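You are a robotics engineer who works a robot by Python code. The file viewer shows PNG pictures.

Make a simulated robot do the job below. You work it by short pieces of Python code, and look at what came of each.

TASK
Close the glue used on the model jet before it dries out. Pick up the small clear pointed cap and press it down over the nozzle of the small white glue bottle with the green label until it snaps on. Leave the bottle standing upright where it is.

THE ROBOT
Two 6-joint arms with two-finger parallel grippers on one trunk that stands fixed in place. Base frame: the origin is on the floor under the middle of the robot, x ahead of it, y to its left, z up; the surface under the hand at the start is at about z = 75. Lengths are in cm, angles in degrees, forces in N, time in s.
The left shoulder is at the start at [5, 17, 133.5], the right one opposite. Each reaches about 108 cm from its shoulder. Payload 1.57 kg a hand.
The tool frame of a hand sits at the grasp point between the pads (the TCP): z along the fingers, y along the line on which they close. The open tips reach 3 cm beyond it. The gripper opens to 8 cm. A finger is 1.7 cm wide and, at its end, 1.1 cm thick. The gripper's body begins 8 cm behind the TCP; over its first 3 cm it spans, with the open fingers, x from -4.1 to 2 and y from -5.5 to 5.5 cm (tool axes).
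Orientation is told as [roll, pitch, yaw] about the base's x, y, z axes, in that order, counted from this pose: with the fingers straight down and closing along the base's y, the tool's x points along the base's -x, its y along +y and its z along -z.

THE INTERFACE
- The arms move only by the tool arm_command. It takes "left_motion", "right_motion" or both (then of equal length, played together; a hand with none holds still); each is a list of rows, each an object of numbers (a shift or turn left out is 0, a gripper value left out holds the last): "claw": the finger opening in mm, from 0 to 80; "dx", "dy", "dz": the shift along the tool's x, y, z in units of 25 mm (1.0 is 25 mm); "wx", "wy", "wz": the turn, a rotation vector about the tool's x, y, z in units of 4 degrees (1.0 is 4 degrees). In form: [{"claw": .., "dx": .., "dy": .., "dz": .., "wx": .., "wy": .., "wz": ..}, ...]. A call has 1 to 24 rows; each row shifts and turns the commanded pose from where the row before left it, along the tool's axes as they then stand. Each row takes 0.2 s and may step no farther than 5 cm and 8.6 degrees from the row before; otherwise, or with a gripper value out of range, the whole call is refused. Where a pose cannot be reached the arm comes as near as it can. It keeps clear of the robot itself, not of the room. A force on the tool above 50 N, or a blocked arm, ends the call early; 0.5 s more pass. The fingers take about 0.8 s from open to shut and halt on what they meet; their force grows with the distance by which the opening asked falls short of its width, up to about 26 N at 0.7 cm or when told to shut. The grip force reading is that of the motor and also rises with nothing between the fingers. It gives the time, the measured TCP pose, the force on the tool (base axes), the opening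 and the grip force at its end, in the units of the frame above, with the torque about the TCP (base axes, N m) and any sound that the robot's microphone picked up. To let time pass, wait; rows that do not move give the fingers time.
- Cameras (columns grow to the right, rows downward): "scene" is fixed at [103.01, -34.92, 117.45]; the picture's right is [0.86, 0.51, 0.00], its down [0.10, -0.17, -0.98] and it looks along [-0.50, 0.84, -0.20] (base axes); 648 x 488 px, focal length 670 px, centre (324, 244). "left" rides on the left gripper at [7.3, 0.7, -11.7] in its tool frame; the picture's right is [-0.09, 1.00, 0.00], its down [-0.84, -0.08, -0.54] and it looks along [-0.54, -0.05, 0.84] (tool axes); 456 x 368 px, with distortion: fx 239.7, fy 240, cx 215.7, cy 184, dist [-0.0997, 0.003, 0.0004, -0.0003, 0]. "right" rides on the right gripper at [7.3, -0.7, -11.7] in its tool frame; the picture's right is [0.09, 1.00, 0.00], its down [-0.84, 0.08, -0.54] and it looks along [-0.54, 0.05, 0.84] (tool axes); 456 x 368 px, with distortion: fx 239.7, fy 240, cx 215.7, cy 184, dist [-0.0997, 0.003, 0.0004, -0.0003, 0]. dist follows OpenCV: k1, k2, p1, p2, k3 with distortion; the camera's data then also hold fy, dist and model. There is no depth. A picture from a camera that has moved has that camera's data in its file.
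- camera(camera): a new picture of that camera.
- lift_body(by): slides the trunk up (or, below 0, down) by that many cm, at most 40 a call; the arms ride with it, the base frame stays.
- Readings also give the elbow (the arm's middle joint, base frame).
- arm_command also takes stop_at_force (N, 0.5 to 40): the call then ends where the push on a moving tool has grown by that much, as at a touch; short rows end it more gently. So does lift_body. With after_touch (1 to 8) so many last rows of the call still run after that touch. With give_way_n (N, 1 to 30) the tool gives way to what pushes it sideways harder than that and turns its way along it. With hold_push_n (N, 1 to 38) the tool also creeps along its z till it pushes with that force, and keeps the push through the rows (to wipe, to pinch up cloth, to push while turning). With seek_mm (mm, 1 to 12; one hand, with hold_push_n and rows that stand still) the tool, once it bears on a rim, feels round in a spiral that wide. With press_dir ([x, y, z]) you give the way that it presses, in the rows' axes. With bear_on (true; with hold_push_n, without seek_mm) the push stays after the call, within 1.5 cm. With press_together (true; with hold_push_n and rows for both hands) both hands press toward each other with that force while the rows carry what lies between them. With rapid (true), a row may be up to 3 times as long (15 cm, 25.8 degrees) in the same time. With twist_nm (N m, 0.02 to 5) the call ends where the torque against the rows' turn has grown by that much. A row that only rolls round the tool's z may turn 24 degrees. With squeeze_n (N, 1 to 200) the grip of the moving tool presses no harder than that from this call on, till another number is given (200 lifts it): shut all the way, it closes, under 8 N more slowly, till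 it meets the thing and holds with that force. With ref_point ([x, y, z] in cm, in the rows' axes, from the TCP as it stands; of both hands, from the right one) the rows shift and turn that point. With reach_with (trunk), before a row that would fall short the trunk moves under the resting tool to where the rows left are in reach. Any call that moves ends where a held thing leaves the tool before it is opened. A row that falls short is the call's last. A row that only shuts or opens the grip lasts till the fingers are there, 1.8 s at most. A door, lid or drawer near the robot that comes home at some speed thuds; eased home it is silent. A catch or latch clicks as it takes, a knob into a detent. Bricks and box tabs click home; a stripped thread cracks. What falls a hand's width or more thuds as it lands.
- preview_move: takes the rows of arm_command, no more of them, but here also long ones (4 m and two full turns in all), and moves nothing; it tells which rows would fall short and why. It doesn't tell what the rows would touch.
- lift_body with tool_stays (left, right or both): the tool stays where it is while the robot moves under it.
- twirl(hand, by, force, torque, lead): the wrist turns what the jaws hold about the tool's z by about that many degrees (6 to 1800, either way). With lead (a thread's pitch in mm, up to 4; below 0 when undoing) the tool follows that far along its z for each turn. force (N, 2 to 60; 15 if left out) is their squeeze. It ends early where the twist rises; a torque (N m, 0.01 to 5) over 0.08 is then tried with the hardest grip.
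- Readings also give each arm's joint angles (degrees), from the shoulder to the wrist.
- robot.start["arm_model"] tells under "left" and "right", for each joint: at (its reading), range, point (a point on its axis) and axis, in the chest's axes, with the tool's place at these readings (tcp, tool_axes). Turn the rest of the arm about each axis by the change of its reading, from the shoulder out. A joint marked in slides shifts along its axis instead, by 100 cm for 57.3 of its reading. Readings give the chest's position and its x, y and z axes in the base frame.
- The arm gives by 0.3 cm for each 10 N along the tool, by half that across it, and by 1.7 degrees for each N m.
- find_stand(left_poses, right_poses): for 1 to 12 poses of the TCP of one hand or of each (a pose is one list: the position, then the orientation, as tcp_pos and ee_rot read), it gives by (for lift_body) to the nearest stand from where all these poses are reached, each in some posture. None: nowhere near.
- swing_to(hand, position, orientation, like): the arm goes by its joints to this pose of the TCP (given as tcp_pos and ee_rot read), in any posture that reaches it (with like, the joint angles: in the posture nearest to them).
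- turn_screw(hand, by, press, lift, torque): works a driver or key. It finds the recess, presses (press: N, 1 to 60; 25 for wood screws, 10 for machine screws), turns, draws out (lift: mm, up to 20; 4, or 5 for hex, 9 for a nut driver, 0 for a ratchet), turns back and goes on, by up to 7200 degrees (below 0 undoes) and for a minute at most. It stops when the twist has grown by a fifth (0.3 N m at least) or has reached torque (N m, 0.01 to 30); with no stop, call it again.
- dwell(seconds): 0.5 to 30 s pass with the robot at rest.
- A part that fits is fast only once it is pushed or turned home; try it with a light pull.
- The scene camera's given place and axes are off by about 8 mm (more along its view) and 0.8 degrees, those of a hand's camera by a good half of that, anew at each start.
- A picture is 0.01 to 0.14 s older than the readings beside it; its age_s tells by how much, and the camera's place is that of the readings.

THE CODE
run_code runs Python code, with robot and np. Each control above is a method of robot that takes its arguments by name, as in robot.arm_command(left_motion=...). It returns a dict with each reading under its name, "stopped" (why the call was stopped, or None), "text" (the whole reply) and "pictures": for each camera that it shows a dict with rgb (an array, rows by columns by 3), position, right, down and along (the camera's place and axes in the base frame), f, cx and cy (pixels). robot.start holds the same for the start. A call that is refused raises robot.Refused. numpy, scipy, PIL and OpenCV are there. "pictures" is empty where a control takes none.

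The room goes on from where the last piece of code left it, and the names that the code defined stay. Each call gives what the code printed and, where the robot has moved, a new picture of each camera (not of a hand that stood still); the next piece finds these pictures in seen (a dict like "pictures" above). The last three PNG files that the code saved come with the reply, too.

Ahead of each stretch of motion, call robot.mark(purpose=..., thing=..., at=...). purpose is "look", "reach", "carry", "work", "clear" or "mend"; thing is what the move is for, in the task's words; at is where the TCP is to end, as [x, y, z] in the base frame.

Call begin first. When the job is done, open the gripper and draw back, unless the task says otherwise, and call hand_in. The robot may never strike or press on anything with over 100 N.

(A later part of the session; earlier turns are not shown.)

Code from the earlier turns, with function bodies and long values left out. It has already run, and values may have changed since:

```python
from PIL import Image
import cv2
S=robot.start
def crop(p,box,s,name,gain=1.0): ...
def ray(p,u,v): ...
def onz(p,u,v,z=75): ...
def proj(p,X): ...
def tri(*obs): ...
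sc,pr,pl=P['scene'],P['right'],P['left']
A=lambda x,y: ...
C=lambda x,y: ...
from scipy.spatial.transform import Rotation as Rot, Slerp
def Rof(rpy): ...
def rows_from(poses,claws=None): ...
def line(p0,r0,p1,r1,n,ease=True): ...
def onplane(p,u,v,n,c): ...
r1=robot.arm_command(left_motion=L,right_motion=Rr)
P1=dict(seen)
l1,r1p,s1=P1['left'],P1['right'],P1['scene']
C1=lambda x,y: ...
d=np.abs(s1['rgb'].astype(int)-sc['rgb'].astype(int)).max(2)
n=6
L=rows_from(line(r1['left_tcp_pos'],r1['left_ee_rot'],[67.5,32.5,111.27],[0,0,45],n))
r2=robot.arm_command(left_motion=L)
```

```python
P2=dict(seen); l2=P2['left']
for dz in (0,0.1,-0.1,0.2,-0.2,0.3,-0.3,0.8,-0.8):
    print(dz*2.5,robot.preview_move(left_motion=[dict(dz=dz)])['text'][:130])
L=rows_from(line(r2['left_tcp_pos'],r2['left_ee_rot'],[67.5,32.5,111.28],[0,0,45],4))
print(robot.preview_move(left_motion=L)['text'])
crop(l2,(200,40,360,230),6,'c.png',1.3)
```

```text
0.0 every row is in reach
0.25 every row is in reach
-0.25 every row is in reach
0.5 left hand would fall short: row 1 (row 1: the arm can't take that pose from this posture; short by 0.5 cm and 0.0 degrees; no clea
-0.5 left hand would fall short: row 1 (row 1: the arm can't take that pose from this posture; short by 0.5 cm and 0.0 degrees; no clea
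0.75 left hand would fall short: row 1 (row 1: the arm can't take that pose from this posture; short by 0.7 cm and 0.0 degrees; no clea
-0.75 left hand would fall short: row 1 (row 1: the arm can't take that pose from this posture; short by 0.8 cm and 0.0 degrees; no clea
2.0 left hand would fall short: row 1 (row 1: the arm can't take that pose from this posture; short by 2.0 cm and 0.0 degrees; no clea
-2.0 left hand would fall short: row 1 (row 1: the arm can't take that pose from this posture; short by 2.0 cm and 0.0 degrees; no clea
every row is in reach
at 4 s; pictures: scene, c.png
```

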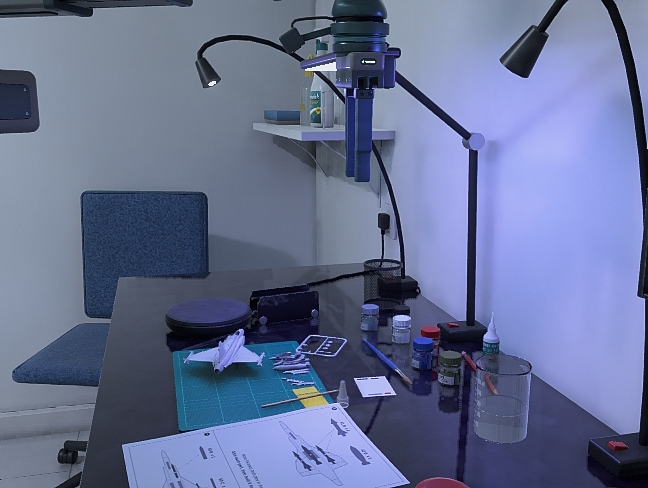

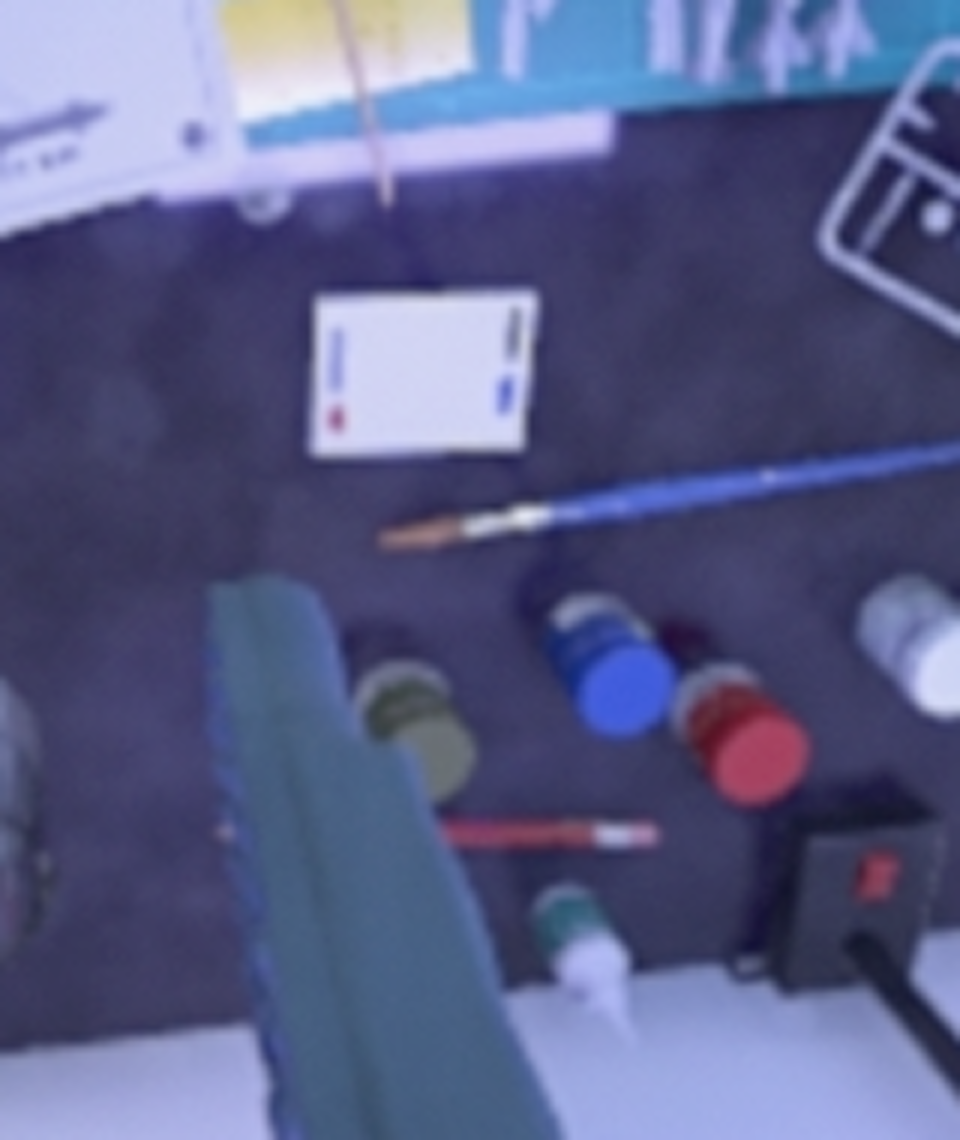

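```python
C2=lambda x,y:(200+x/6,40+y/6)
print('bottle tip',tri((sc,460+32.7,300+12.0),(l2,*C2(633,1038))))
print('bottle base',onz(l2,*C2(570,915),75),onz(l2,*C2(570,915),76))
print('edge',onz(l2,*C2(680,968),75),onz(l2,*C2(100,1040),75))
print('cap',onz(l2,*C2(262,195),76))
print('card c1',onz(l2,*C2(315,294),75),onz(l1,*C1(474,437),75),onz(pr,*C(660,343),75),onz(sc,*A(333,468),75))
r3=robot.arm_command(left_motion=L)
print(r3['text'])
```

```text
bottle tip (array([72.9 , 69.55, 84.34]), [0.77, 0.77])
bottle base [72.59 70.17 75.  ] [72.3  69.38 76.  ]
edge [71.58 76.32 75.  ] [89.33 58.3  75.  ]
cap [59.52 41.47 76.  ]
card c1 [60.78 45.01 75.  ] [60.92 44.97 75.  ] [61.46 47.18 75.  ] [60.42 49.16 75.  ]
time: 5.3
left_tcp_pos: [67.59, 32.34, 111.13]
left_ee_rot: [0.0, -0.3, 45.1]
left_ft_force: [0.2, 0.5, -0.2]
left_torque: [0.01, 0.01, -0.03]
left_grip_width: 3.41
left_grip_force: 0.1
left_joint angles: [13.7, 0.0, 7.6, 6.3, -0.2, -89.6, 31.3]
left_elbow: [57.63, 30.01, 133.38]
right_tcp_pos: [58.98, -14.47, 111.28]
right_ee_rot: [0.1, 0.1, 0.0]
right_ft_force: [0.4, -0.7, -0.2]
right_torque: [-0.02, -0.01, -0.04]
right_grip_width: 7.99
right_grip_force: 0.0
right_joint angles: [-2.6, 0.0, 3.2, 4.8, 0.0, -90.0, 2.6]
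right_elbow: [48.77, -14.98, 133.31]
left joints allow a turn about the tool's z of: [200.0, -140.0]
trunk travel left (down, up): [-83.9, 13.1]
chest position: [0.21, 0.16, 133.39]
chest axes: [[1.0, 0.0001, -0.0013], [-0.0001, 1.0, -0.0002], [0.0013, 0.0002, 1.0]]
stops so far: 1, the hardest at 58 N
at 5 s; pictures: scene, left
```

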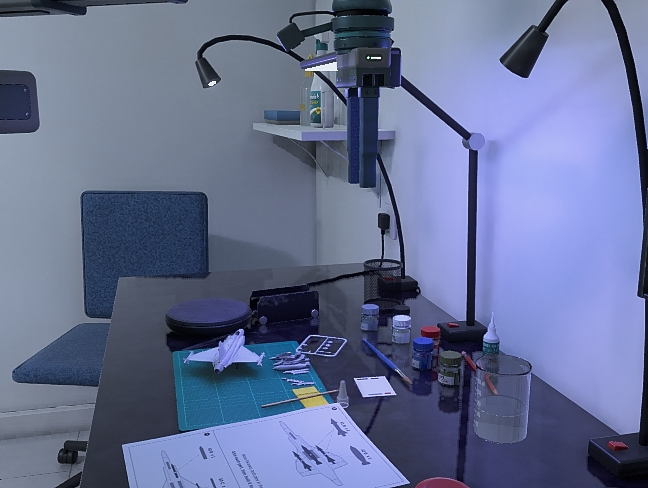

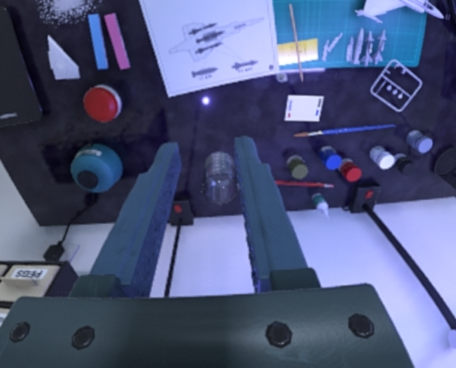

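```python
P3=dict(seen); l3=P3['left']
robot.mark(purpose='reach',thing='small clear pointed cap',at=[59.7,42.0,78.6])
r4=robot.lift_body(by=-25.5)
print(r4['text'])
```

```text
time: 8.7
left_tcp_pos: [67.59, 32.41, 85.83]
left_ee_rot: [0.1, -0.3, 45.0]
left_ft_force: [-0.1, 0.7, -0.1]
left_torque: [0.01, 0.0, -0.03]
left_grip_width: 3.41
left_grip_force: 0.0
left_joint angles: [13.8, 0.0, 7.6, 6.3, -0.1, -89.6, 31.2]
left_elbow: [57.73, 29.97, 107.85]
right_tcp_pos: [59.07, -14.73, 85.91]
right_ee_rot: [0.1, 0.1, 0.0]
right_ft_force: [-0.2, -1.1, -0.3]
right_torque: [0.02, 0.03, -0.01]
right_grip_width: 7.99
right_grip_force: 0.0
right_joint angles: [-2.5, 0.0, 3.2, 4.8, 0.0, -90.0, 2.5]
right_elbow: [48.94, -15.17, 107.82]
trunk travel left (down, up): [-58.4, 38.6]
chest position: [0.23, -0.01, 107.85]
chest axes: [[1.0, 0.0, -0.0013], [0.0, 1.0, -0.0003], [0.0013, 0.0003, 1.0]]
stops so far: 1, the hardest at 58 N
at 9 s; pictures: scene, right, left
```

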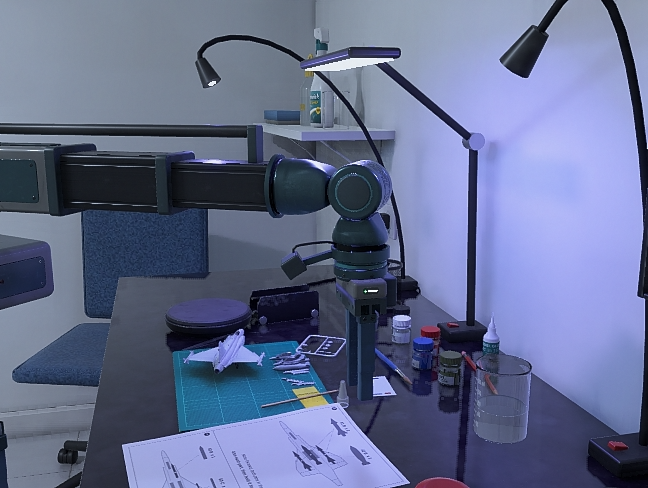

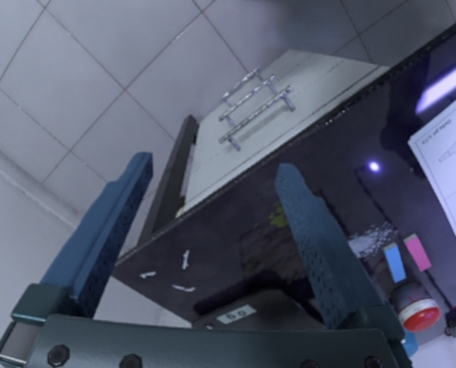

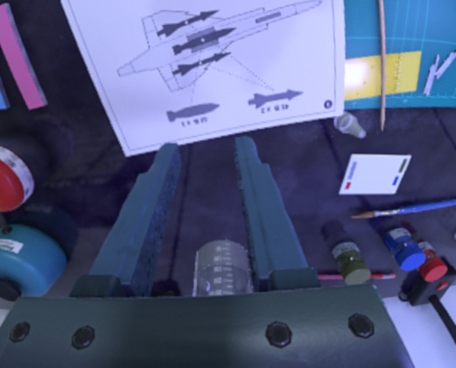

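```python
P4=dict(seen); l4=P4['left']; s4=P4['scene']
def avgpic(cam,n=6):
    ps=[robot.camera(camera=cam)['pictures'][cam] for _ in range(n)]
    p=dict(ps[-1]); p['rgb']=np.mean([q['rgb'].astype(float) for q in ps],0); return p
l4=avgpic('left'); s4=avgpic('scene')
crop(l4,(310,40,440,230),6,'a.png',1.2)
crop(s4,(280,350,420,430),8,'b.png',1.2)
crop(l3,(260,30,350,230),6,'c.png',1.2)
```

```text
at 9 s; pictures: a.png, b.png, c.png
```

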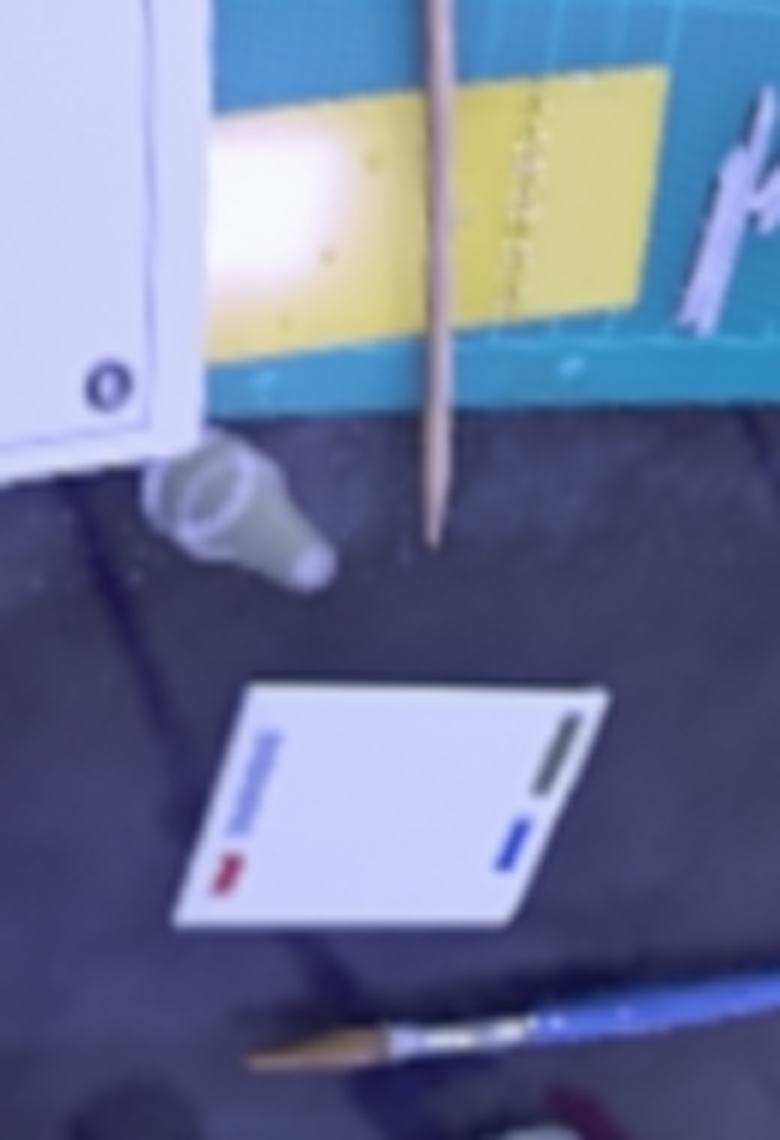

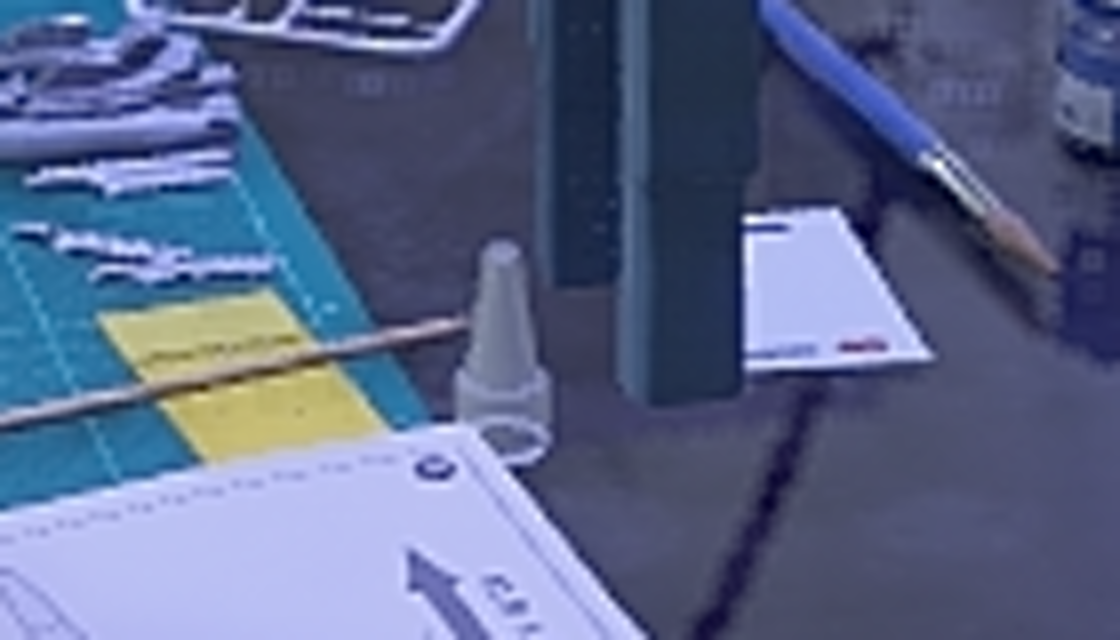

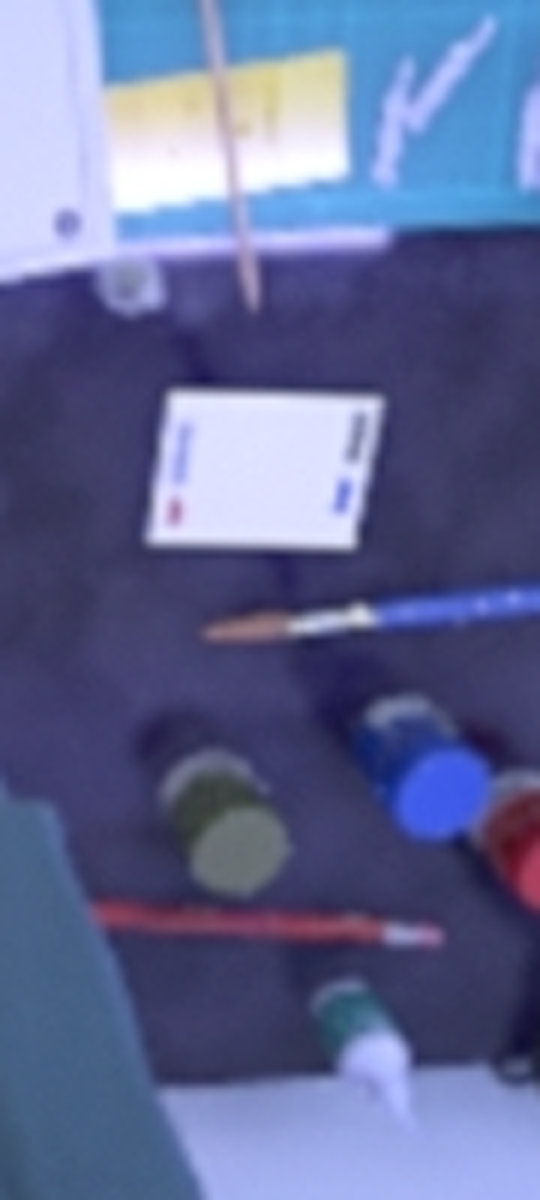

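```python
from scipy.optimize import least_squares
B=lambda x,y:(280+x/8,350+y/8)
C4=lambda x,y:(310+x/6,40+y/6)
C3=lambda x,y:(260+x/6,30+y/6)
views={'s':(sc,'scene'),'l0':(pl,'left'),'l1':(l1,'left'),'l2':(l2,'left'),'l3':(l3,'left'),'l4':(l4,'left'),'r0':(pr,'right')}
OBS=[]
def add(v,f,**k):
    for n,xy in k.items(): OBS.append((v,n,f(*xy)))
I=lambda x,y:(x,y)
add('s',B,circ=(434,467),pc=(468,423),ya=(98,315),yb=(270,292),c3=(838,207),c2=(936,358),cred=(863,346),captop=(502,251),brush=(1063,276))
add('s',A,c1=(333,468),c4=(294,391),green=(683,298),blue=(572,241),red=(602,194),pend=(733,289),sw=(692,179))
add('s',I,btip=(492.7,312),sw2=(617.5,445))
add('l4',C4,circ=(108,386),pc=(200,450),ya=(668,66),yb=(637,302),c1=(248,683),c4=(611,690),c2=(171,925),c3=(511,925),cred=(227,875),captop=(314,567),brush=(243,1062))
add('l3',C3,circ=(68,224),ya=(345,49),yb=(348,177),c1=(168,389),c4=(385,397),c2=(146,545),c3=(356,549),cred=(175,512),brush=(202,634),green=(238,851),blue=(442,795),btip=(414,1125),pend=(441,937))
add('l3',I,sw2=(178.5,209.5))
add('l2',C2,circ=(194,135),c1=(315,294),c4=(539,291),c2=(309,457),c3=(525,452),cred=(336,419),brush=(378,542),blue=(624,691),red=(758,758),btip=(633,1038),pend=(658,833),sw=(878,875),yb=(472,68))
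add('l1',C1,circ=(359,307),c1=(474,437),c4=(657,422),c2=(484,573),c3=(658,553),cred=(500,538),brush=(541,636),blue=(752,745),red=(868,795),pend=(797,864),ptip=(433,887),sw=(976,884),ya=(570,136),yb=(587,238))
add('l0',C,green=(727,85),ptip=(574,296),sw2=(257,750))
add('r0',C,circ=(554,279),c1=(660,343),c2=(683,455),cred=(692,422),ya=(672,62),yb=(711,138),ptip=(675,760),pc=(597,280))
def adj(p,e):
    M=np.stack([p['right'],p['down'],p['along']],1)
    M2=M@Rot.from_rotvec(e[3:6],degrees=True).as_matrix()
    q=dict(p);q['position']=p['position']+M@e[:3];q['right'],q['down'],q['along']=M2.T;return q
def bundle(extra=None,show=True):
    names=sorted({o[1] for o in OBS}); vs=list(views)
    X0=np.array([tri(*[(views[v][0],*uv) for v,n,uv in OBS if n==m])[0] for m in names])
    ci={'scene':0,'left':6,'right':12}; nv=len(vs)
    def unpack(x):
        cams={v:adj(p,x[ci[c]:ci[c]+6]+(x[18+6*i:24+6*i] if c!='scene' else 0)) for i,(v,(p,c)) in enumerate(views.items())}
        return cams,dict(zip(names,x[18+6*nv:].reshape(-1,3)))
    def res(x):
        cams,X=unpack(x)
        r=[(proj(cams[v],X[n])[0]-uv)/0.5 for v,n,uv in OBS]
        r+=[x[:6]/np.array([.6,.6,1,.6,.6,.6]),x[6:18]/0.33,x[18:18+6*nv]/np.tile([.06]*3+[.07]*3,nv)]
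        r.append(np.array([(X[c][2]-X['cred'][2])/0.03 for c in('c1','c2','c3','c4')]+[(X['green'][2]-X['blue'][2])/.05,(X['red'][2]-X['blue'][2])/.05]))
        if extra: r.append(extra(x,cams,X))
        return np.concatenate(r)
    sol=least_squares(res,np.r_[np.zeros(18+6*nv),X0.ravel()],loss='soft_l1')
    cams,X=unpack(sol.x)
    sd=np.sqrt(np.diag(np.linalg.inv(sol.jac.T@sol.jac)))
    if show:
        print('rms',np.sqrt(np.mean(sol.fun[:2*len(OBS)]**2))*.5,'scene',sol.x[:6],'left',sol.x[6:12],sd[6:12])
        for i,n in enumerate(names): print(n,X[n],sd[18+6*nv+3*i:][:3])
    return sol.x,cams,X
E,cams,X=bundle()
print('cap base',onz(cams['s'],*B(506,438),X['cred'][2]-.03))
crop(l4,(140,120,290,220),8,'a.png',1.4)
```

```text
rms 0.25335481105833074 scene [-0.58 -0.16 -0.35 -0.21 -0.46 -0.12] left [ 0.27  0.19  0.43 -0.1   0.16  0.1 ] [0.22 0.26 0.32 0.16 0.21 0.2 ]
blue [63.64 60.79 80.71] [0.27 0.32 0.44]
brush [65.6  52.26 76.69] [0.24 0.28 0.43]
btip [72.24 68.98 84.59] [0.3  0.42 0.47]
c1 [60.87 45.36 76.27] [0.23 0.25 0.42]
c2 [64.75 48.65 76.26] [0.24 0.26 0.42]
c3 [60.18 54.16 76.26] [0.25 0.28 0.42]
c4 [56.34 50.82 76.26] [0.24 0.26 0.42]
captop [59.43 41.84 79.68] [0.23 0.25 0.41]
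circ [59.56 39.26 76.67] [0.22 0.22 0.42]
cred [63.36 48.48 76.26] [0.23 0.26 0.42]
green [69.62 57.22 80.7 ] [0.26 0.32 0.44]
pc [59.19 41.12 76.67] [0.22 0.24 0.42]
pend [67.5  69.42 76.61] [0.29 0.39 0.49]
ptip [77.63 55.26 76.73] [0.27 0.39 0.52]
red [62.49 66.7  80.72] [0.28 0.35 0.45]
sw [62.96 76.54 78.69] [0.31 0.46 0.51]
sw2 [95.07 44.43 78.63] [0.29 0.32 0.45]
ya [50.76 41.96 76.43] [0.24 0.23 0.43]
yb [52.94 44.58 76.47] [0.24 0.24 0.43]
cap base [59.6  41.74 76.23]
at 9 s; pictures: a.png
```

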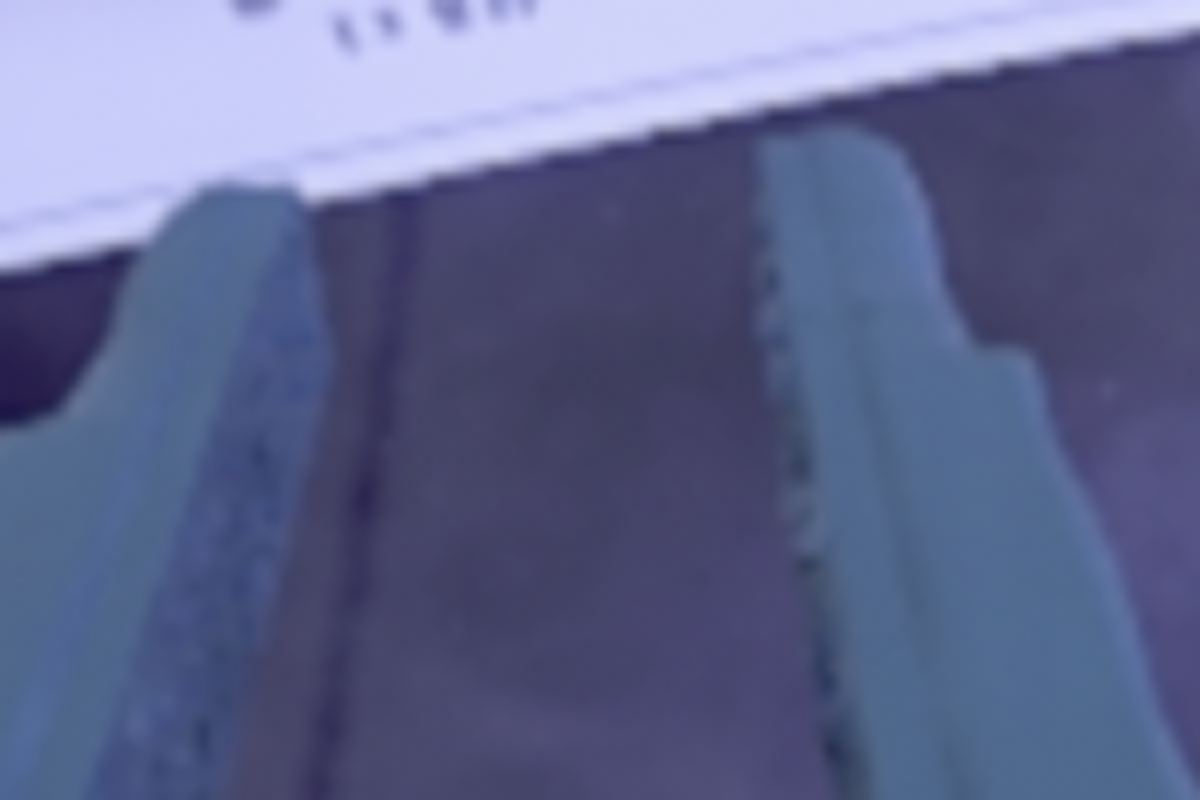

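```python
def tool2base(r,q): return np.array(r['left_tcp_pos'])+np.atleast_2d(q)@Rof(r['left_ee_rot']).T
F=lambda x,y:(140+x/8,120+y/8)
FO=[('l4',r4,(1,-1),F(298,187)),('l4',r4,(-1,-1),F(335,352)),('l4',r4,(1,1),F(760,137)),('l4',r4,(-1,1),F(752,305)),
    ('s',r4,(1,-1),B(618,385)),('s',r4,(1,1),B(552,290))]
def extra(x,cams,X):
    return np.concatenate([(proj(cams[v],tool2base(r,[.85*s[0],r['left_grip_width']/2*s[1],3.0]))[0]-uv)/0.6 for v,r,s,uv in FO])
print(extra(E,cams,X)*.6)
E,cams,X=bundle(extra)
print(extra(E,cams,X)*.6)
print('cap base',onz(cams['s'],*B(506,438),X['cred'][2]-.03))
def overlay(p,cam,box,s,name,curves,gain=1.3):
    a=p['rgb'][box[1]:box[3],box[0]:box[2]]
    a=np.clip(255*(a/255.)**(1/gain),0,255).astype(np.uint8)
    a=np.ascontiguousarray(cv2.resize(a,None,fx=s,fy=s,interpolation=cv2.INTER_CUBIC))
    for pts,col in curves:
        uv=((proj(cam,pts)-box[:2])*s).round().astype(np.int32)
        cv2.polylines(a,[uv],False,col,1,cv2.LINE_AA)
    Image.fromarray(a).save(name)
def fingers(r):
    w=r['left_grip_width']/2;out=[]
    for s in(1,-1):
        out.append((tool2base(r,[[.85,s*w,0],[.85,s*w,3],[-.85,s*w,3],[-.85,s*(w+1.1),3],[.85,s*(w+1.1),3],[.85,s*w,3]]),(255,255,0)))
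    return out
overlay(s4,cams['s'],(330,360,390,410),14,'a.png',fingers(r4),1.6)
overlay(sc,cams['s'],(350,170,445,230),10,'b.png',fingers(S),1.6)
overlay(P3['scene'],cams['s'],(335,150,395,200),14,'c.png',fingers(r3),1.6)
```

```text
[ 2.73  0.55  2.23  2.6  -2.99  2.28 -0.61  4.45  3.57  6.26  3.7   6.45]
rms 0.25957119435585607 scene [-0.25  0.53 -0.56 -0.21 -0.38 -0.12] left [ 0.29  0.23  1.24 -0.07  0.24  0.16] [0.1  0.09 0.14 0.16 0.21 0.17]
blue [63.98 61.35 79.84] [0.13 0.2  0.2 ]
brush [65.95 52.76 75.81] [0.1  0.16 0.16]
btip [72.65 69.58 83.74] [0.17 0.32 0.26]
c1 [61.18 45.82 75.37] [0.08 0.12 0.13]
c2 [65.09 49.13 75.37] [0.09 0.13 0.13]
c3 [60.49 54.69 75.37] [0.11 0.16 0.14]
c4 [56.63 51.33 75.37] [0.1  0.14 0.14]
captop [59.74 42.28 78.8 ] [0.08 0.13 0.14]
circ [59.86 39.68 75.77] [0.07 0.1  0.13]
cred [63.7  48.96 75.37] [0.08 0.13 0.13]
green [70.01 57.71 79.82] [0.13 0.2  0.2 ]
pc [59.49 41.55 75.77] [0.08 0.12 0.14]
pend [67.87 70.05 75.7 ] [0.16 0.28 0.27]
ptip [78.11 55.8  75.75] [0.16 0.28 0.34]
red [62.82 67.31 79.84] [0.15 0.23 0.2 ]
sw [63.3  77.23 77.79] [0.18 0.36 0.31]
sw2 [95.6  44.79 77.77] [0.16 0.23 0.21]
ya [50.99 42.4  75.53] [0.11 0.12 0.15]
yb [53.19 45.05 75.58] [0.1  0.14 0.17]
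[ 0.43 -1.68  0.26  1.73 -2.33 -0.25  0.09  3.33 -0.2   0.03  0.06  0.5 ]
cap base [59.91 42.15 75.34]
at 9 s; pictures: a.png, b.png, c.png
```

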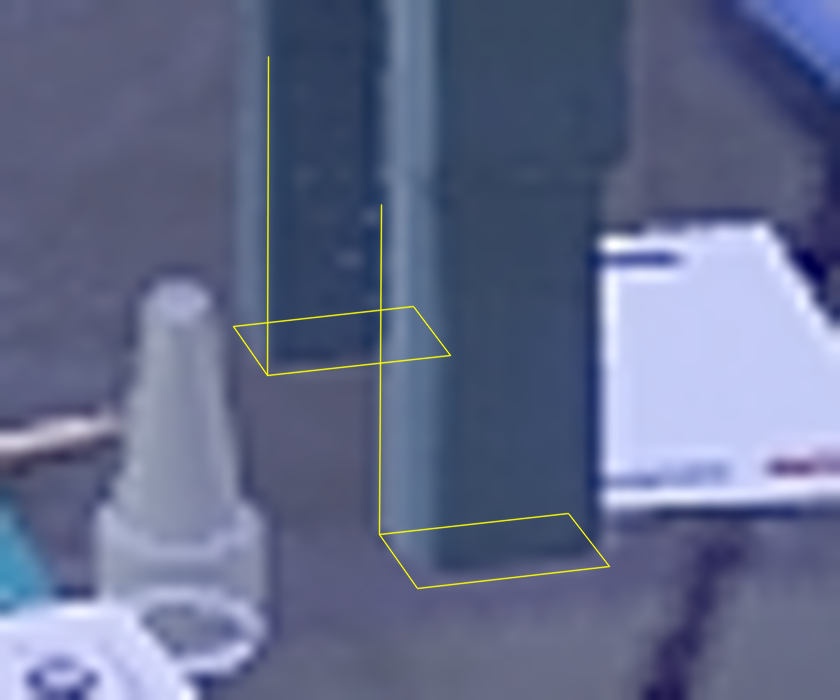

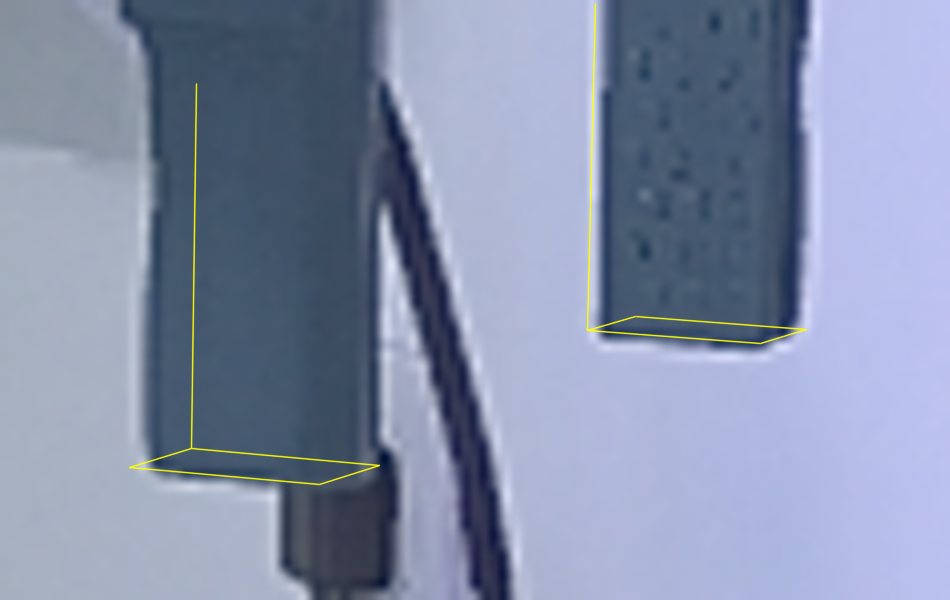

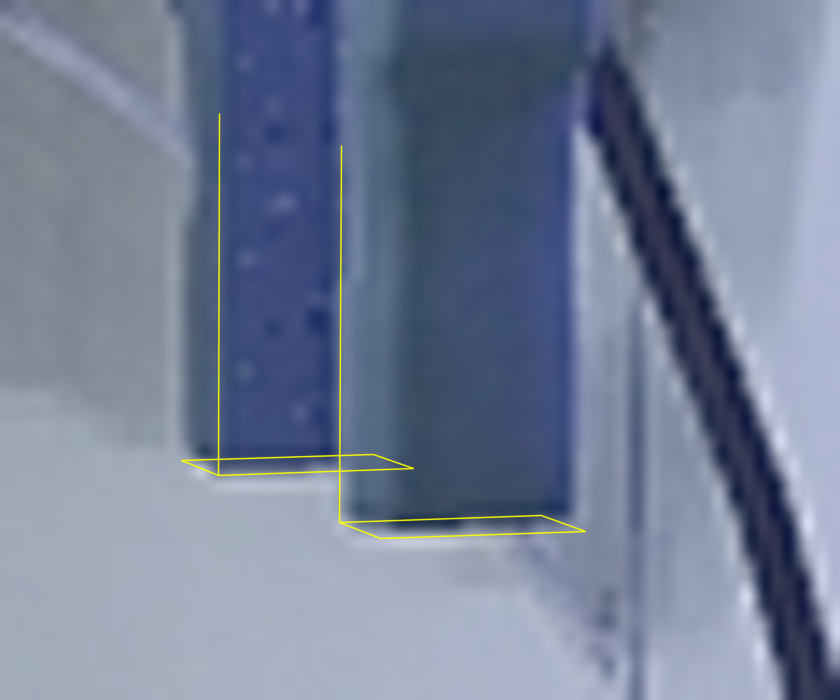

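```python
crop(pl,(110,190,340,310),5,'a.png',1.3)
crop(l3,(0,170,130,310),7,'b.png',1.3)
crop(r1p,(100,200,330,335),5,'c.png',1.3)
print('edge',onz(cams['l3'],*C3(480,1064),75.35),onz(cams['l3'],*C3(170,1086),75.35))
```

```text
edge [70.74 77.42 75.35] [80.15 67.67 75.35]
at 9 s; pictures: a.png, b.png, c.png
```

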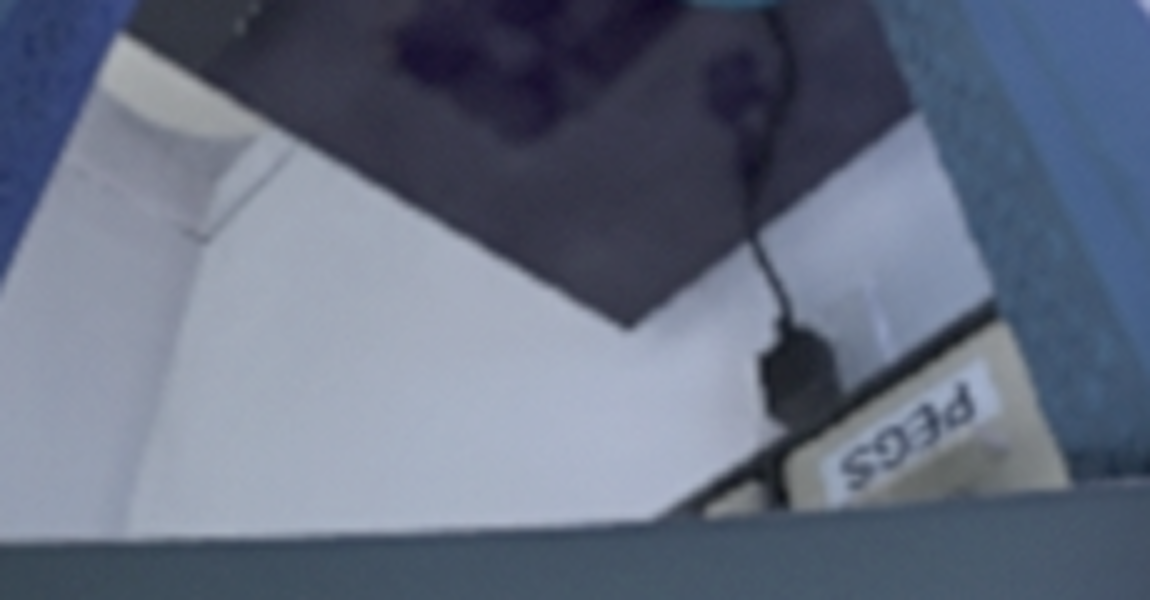

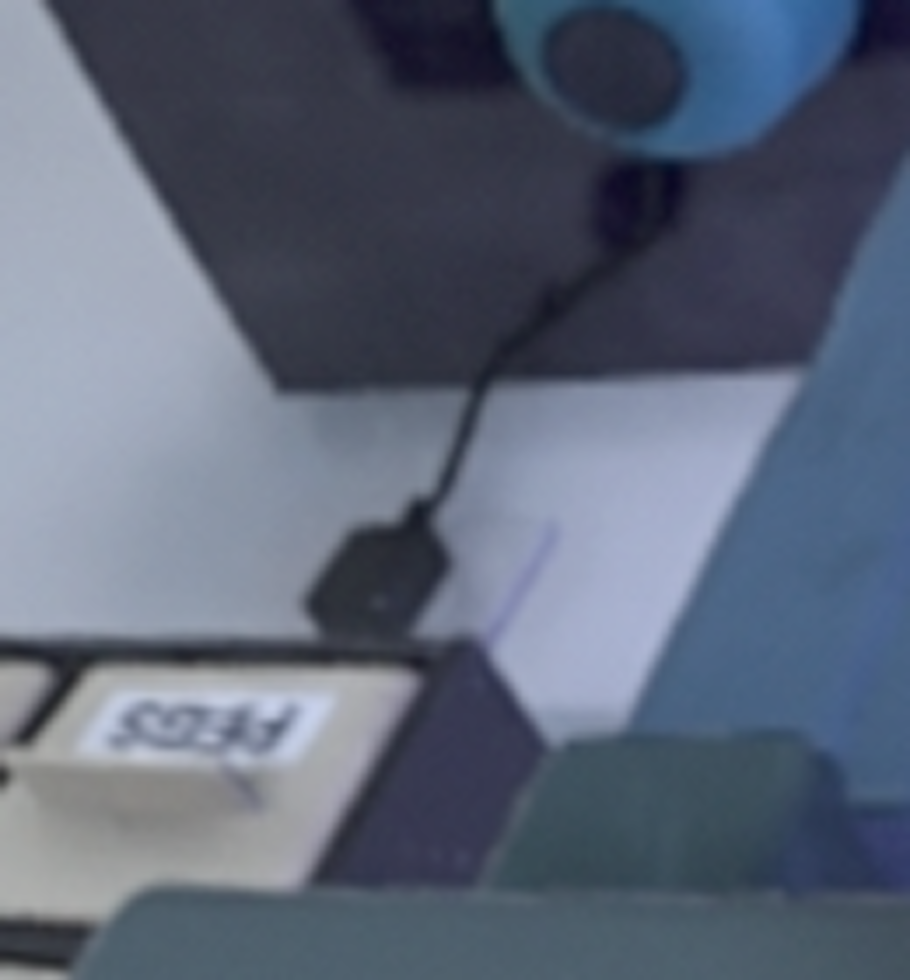

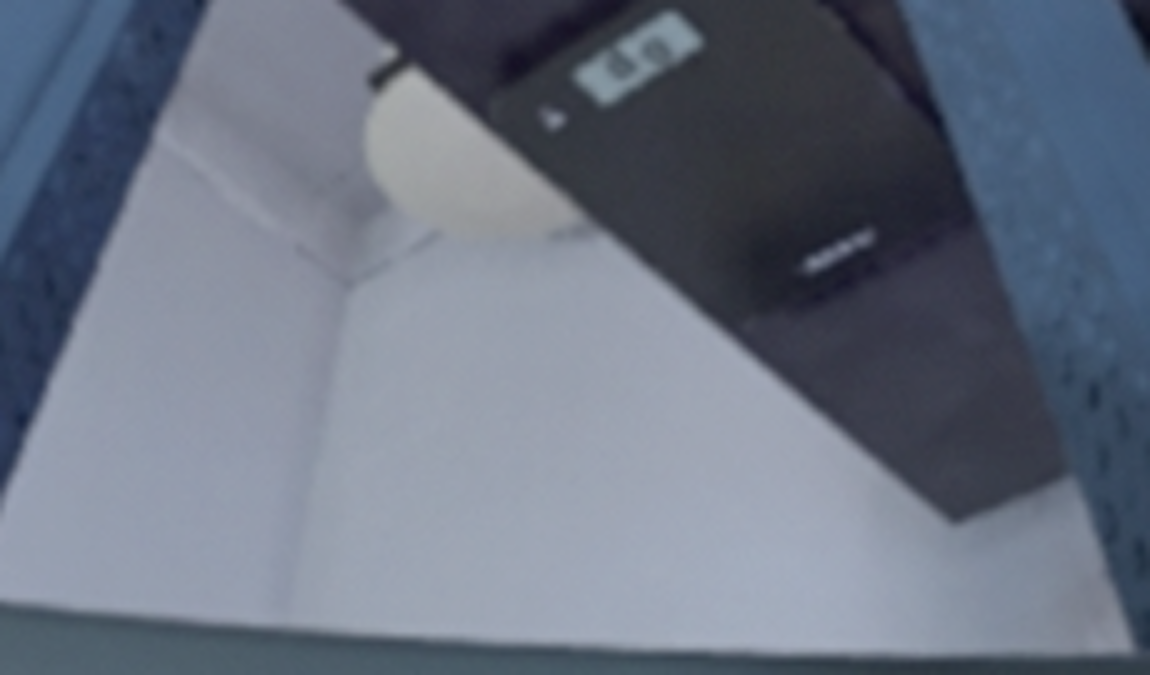

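```python
Da=lambda x,y:(110+x/5,190+y/5); Db=lambda x,y:(x/7,170+y/7)
for n,a,b in [('socket',(873,284),(553,522)),('desk corner',(630,330),(279,393)),('plug foot',(785,320),(420,502))]:
    x,e=tri((cams['l0'],*Da(*a)),(cams['l3'],*Db(*b))); print(n,x,e,x[0]+x[1])
for z in (0,8,10):
    print(z,onz(cams['l0'],*Da(203,240),z),onz(cams['l0'],*Da(213,185),z))
print('desk corner',onz(cams['l0'],*Da(630,330),75.35),onz(cams['l3'],*Db(279,393),75.35))
for uv in [(420,295),(540,375),(600,417)]: print('edge',onz(cams['s'],*uv,75.35))
print('joint',tri((cams['s'],473,141),(cams['l2'],440,332),(cams['l1'],417,314)))
# lamp arm: intersect planes
def plane(c,a,b):
    o,d1=ray(c,*a);_,d2=ray(c,*b);n=np.cross(d1,d2);return n,n@o
n_,c_=plane(cams['l1'],(422,314.5),(456,324))
print('arm top',onplane(cams['s'],383,66,n_,c_))
J=tri((cams['s'],473,141),(cams['l2'],440,332),(cams['l1'],417,314))[0]
print('arm top',onplane(cams['s'],383,66,[1,-1,0],J[0]-J[1]))
crop(s4,(240,20,520,300),4,'a.png',1.3)
crop(sc,(350,190,450,310),8,'b.png',1.4)
```

```text
socket [117.58  30.63  82.58] [0.24, 0.24] 148.21243499188967
desk corner [128.78  19.04  74.98] [0.15, 0.15] 147.81515269967784
plug foot [119.26  26.4   83.02] [0.17, 0.17] 145.66267939975128
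0 [193.46 -39.37   0.  ] [183.02 -35.31   0.  ]
8 [185.55 -35.61   8.  ] [175.79 -31.82   8.  ]
10 [183.58 -34.67  10.  ] [173.99 -30.95  10.  ]
desk corner [128.54  19.11  75.35] [128.04  19.05  75.35]
edge [ 47.08 100.43  75.35]
edge [81.36 67.56 75.35]
edge [91.95 56.85 75.35]
joint (array([ 65.4 ,  77.9 , 111.39]), [0.29, 0.21, 0.29])
arm top [ 56.66  59.73 123.01]
arm top [ 53.57  66.07 123.41]
at 9 s; pictures: a.png, b.png
```

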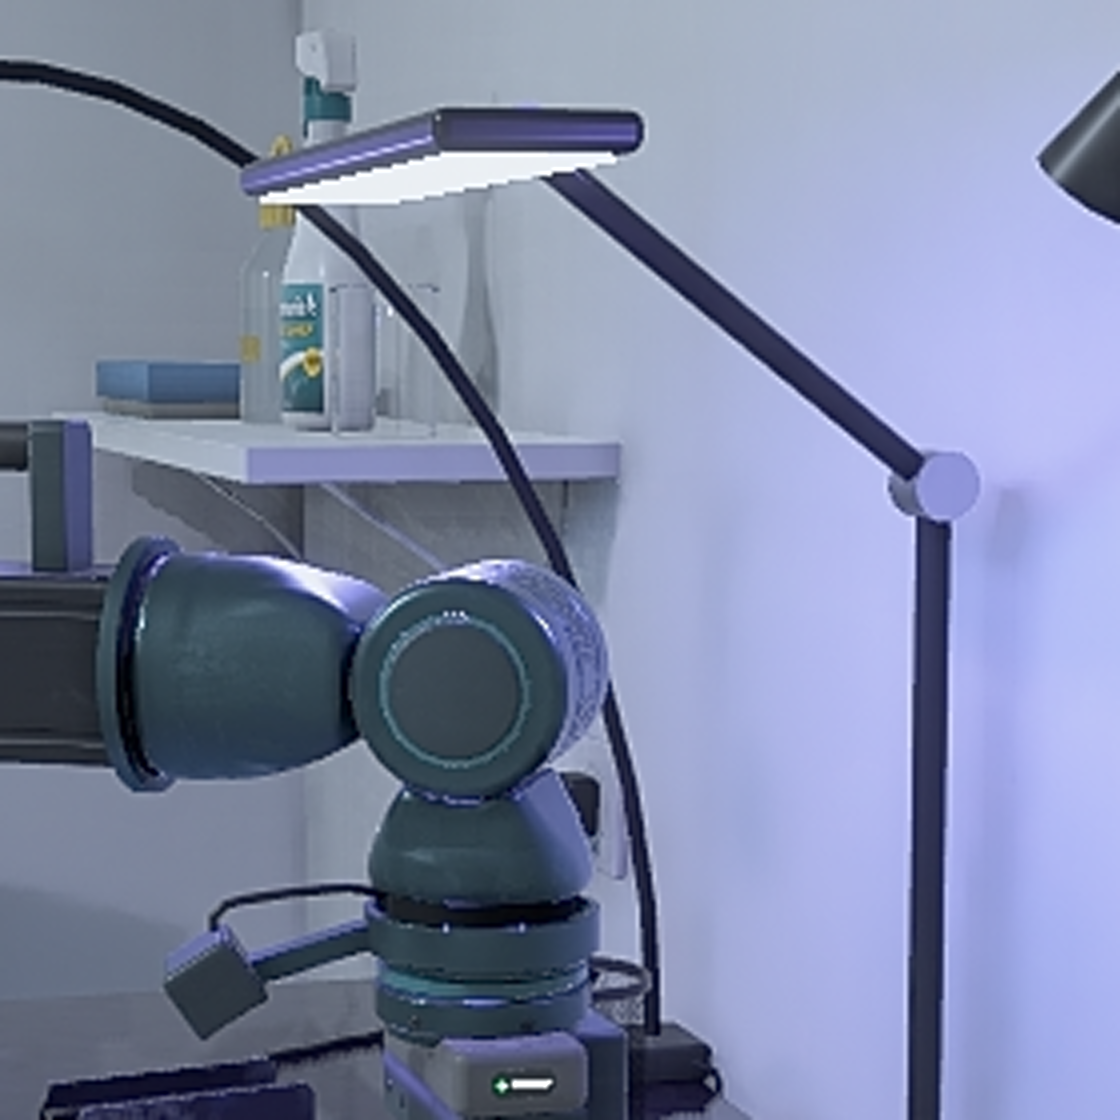

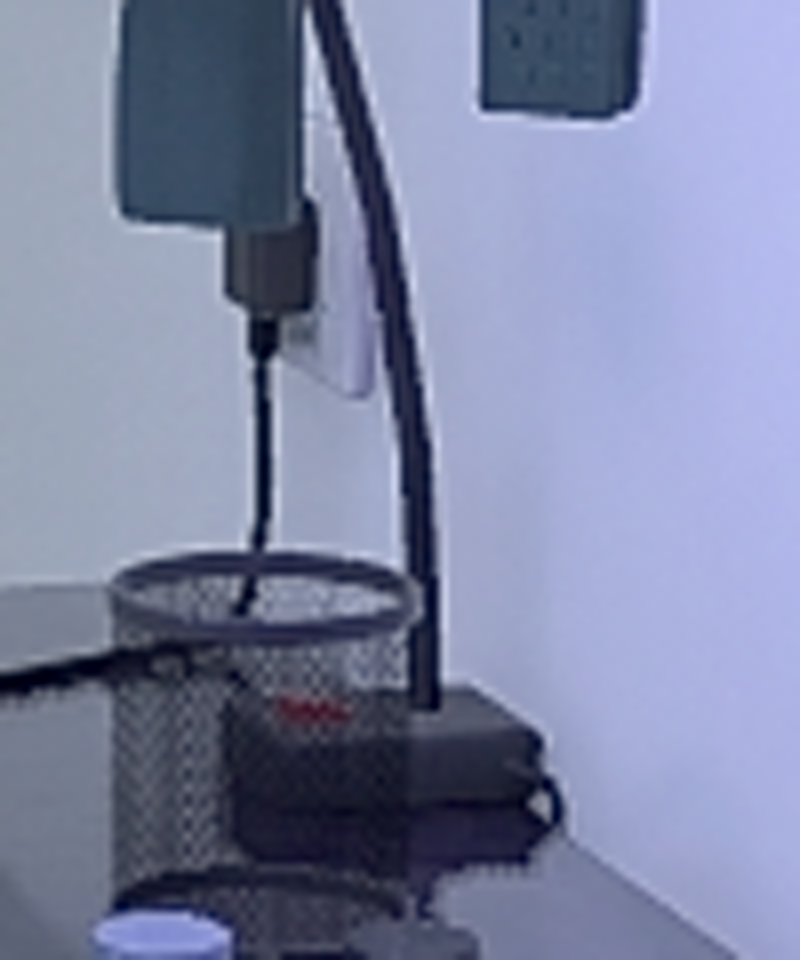

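```python
def level(p0,r0,xy,r1,n):
    ps=line([p0[0],p0[1],0],r0,[xy[0],xy[1],0],r1,n)
    zw=p0[2]-22*Rof(r0)[2,2]
    return [(np.array([p[0],p[1],zw+22*R[2,2]]),R) for p,R in ps]
n=8
cap=np.array([59.82,42.22]); Rg=[0,-10,80]
xy=cap-(Rof(Rg)@[0,0,2.7])[:2]
ps=level([67.56,32.42,85.8],[0.05,-0.25,45.0],xy,Rg,n)
L=rows_from(ps,[30]*n)
print(xy,robot.preview_move(left_motion=L)['text'])
robot.mark(purpose='reach',thing='small clear pointed cap',at=[xy[0],xy[1],78.8])
r5=robot.arm_command(left_motion=L)
print(r5['text'])
l5=avgpic('left'); s5=avgpic('scene')
crop(l5,(140,30,300,190),6,'a.png',1.2)
crop(s5,(300,330,400,420),10,'b.png',1.4)
```

```text
[59.74 41.76] every row is in reach
time: 10.9
left_tcp_pos: [59.94, 41.89, 86.09]
left_ee_rot: [0.2, -9.8, 79.6]
left_ft_force: [-0.1, -0.2, -0.1]
left_torque: [-0.02, -0.02, 0.0]
left_grip_width: 3.02
left_grip_force: 0.1
left_joint angles: [21.3, 0.0, 5.8, 4.5, -8.4, -85.0, 58.8]
left_elbow: [49.47, 34.26, 107.64]
right_tcp_pos: [59.1, -14.72, 85.91]
right_ee_rot: [0.1, 0.1, 0.0]
right_ft_force: [-0.1, -0.1, 0.4]
right_torque: [-0.01, -0.01, 0.02]
right_grip_width: 7.99
right_grip_force: 0.1
right_joint angles: [-2.5, 0.0, 3.2, 4.8, 0.0, -90.1, 2.5]
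right_elbow: [48.93, -14.95, 108.01]
left joints allow a turn about the tool's z of: [230.0, -110.0]
trunk travel left (down, up): [-58.4, 38.6]
chest position: [0.22, 0.0, 107.84]
chest axes: [[1.0, 0.0, -0.0012], [0.0, 1.0, -0.0004], [0.0012, 0.0004, 1.0]]
stops so far: 1, the hardest at 58 N
at 11 s; pictures: scene, left, a.png, b.png
```

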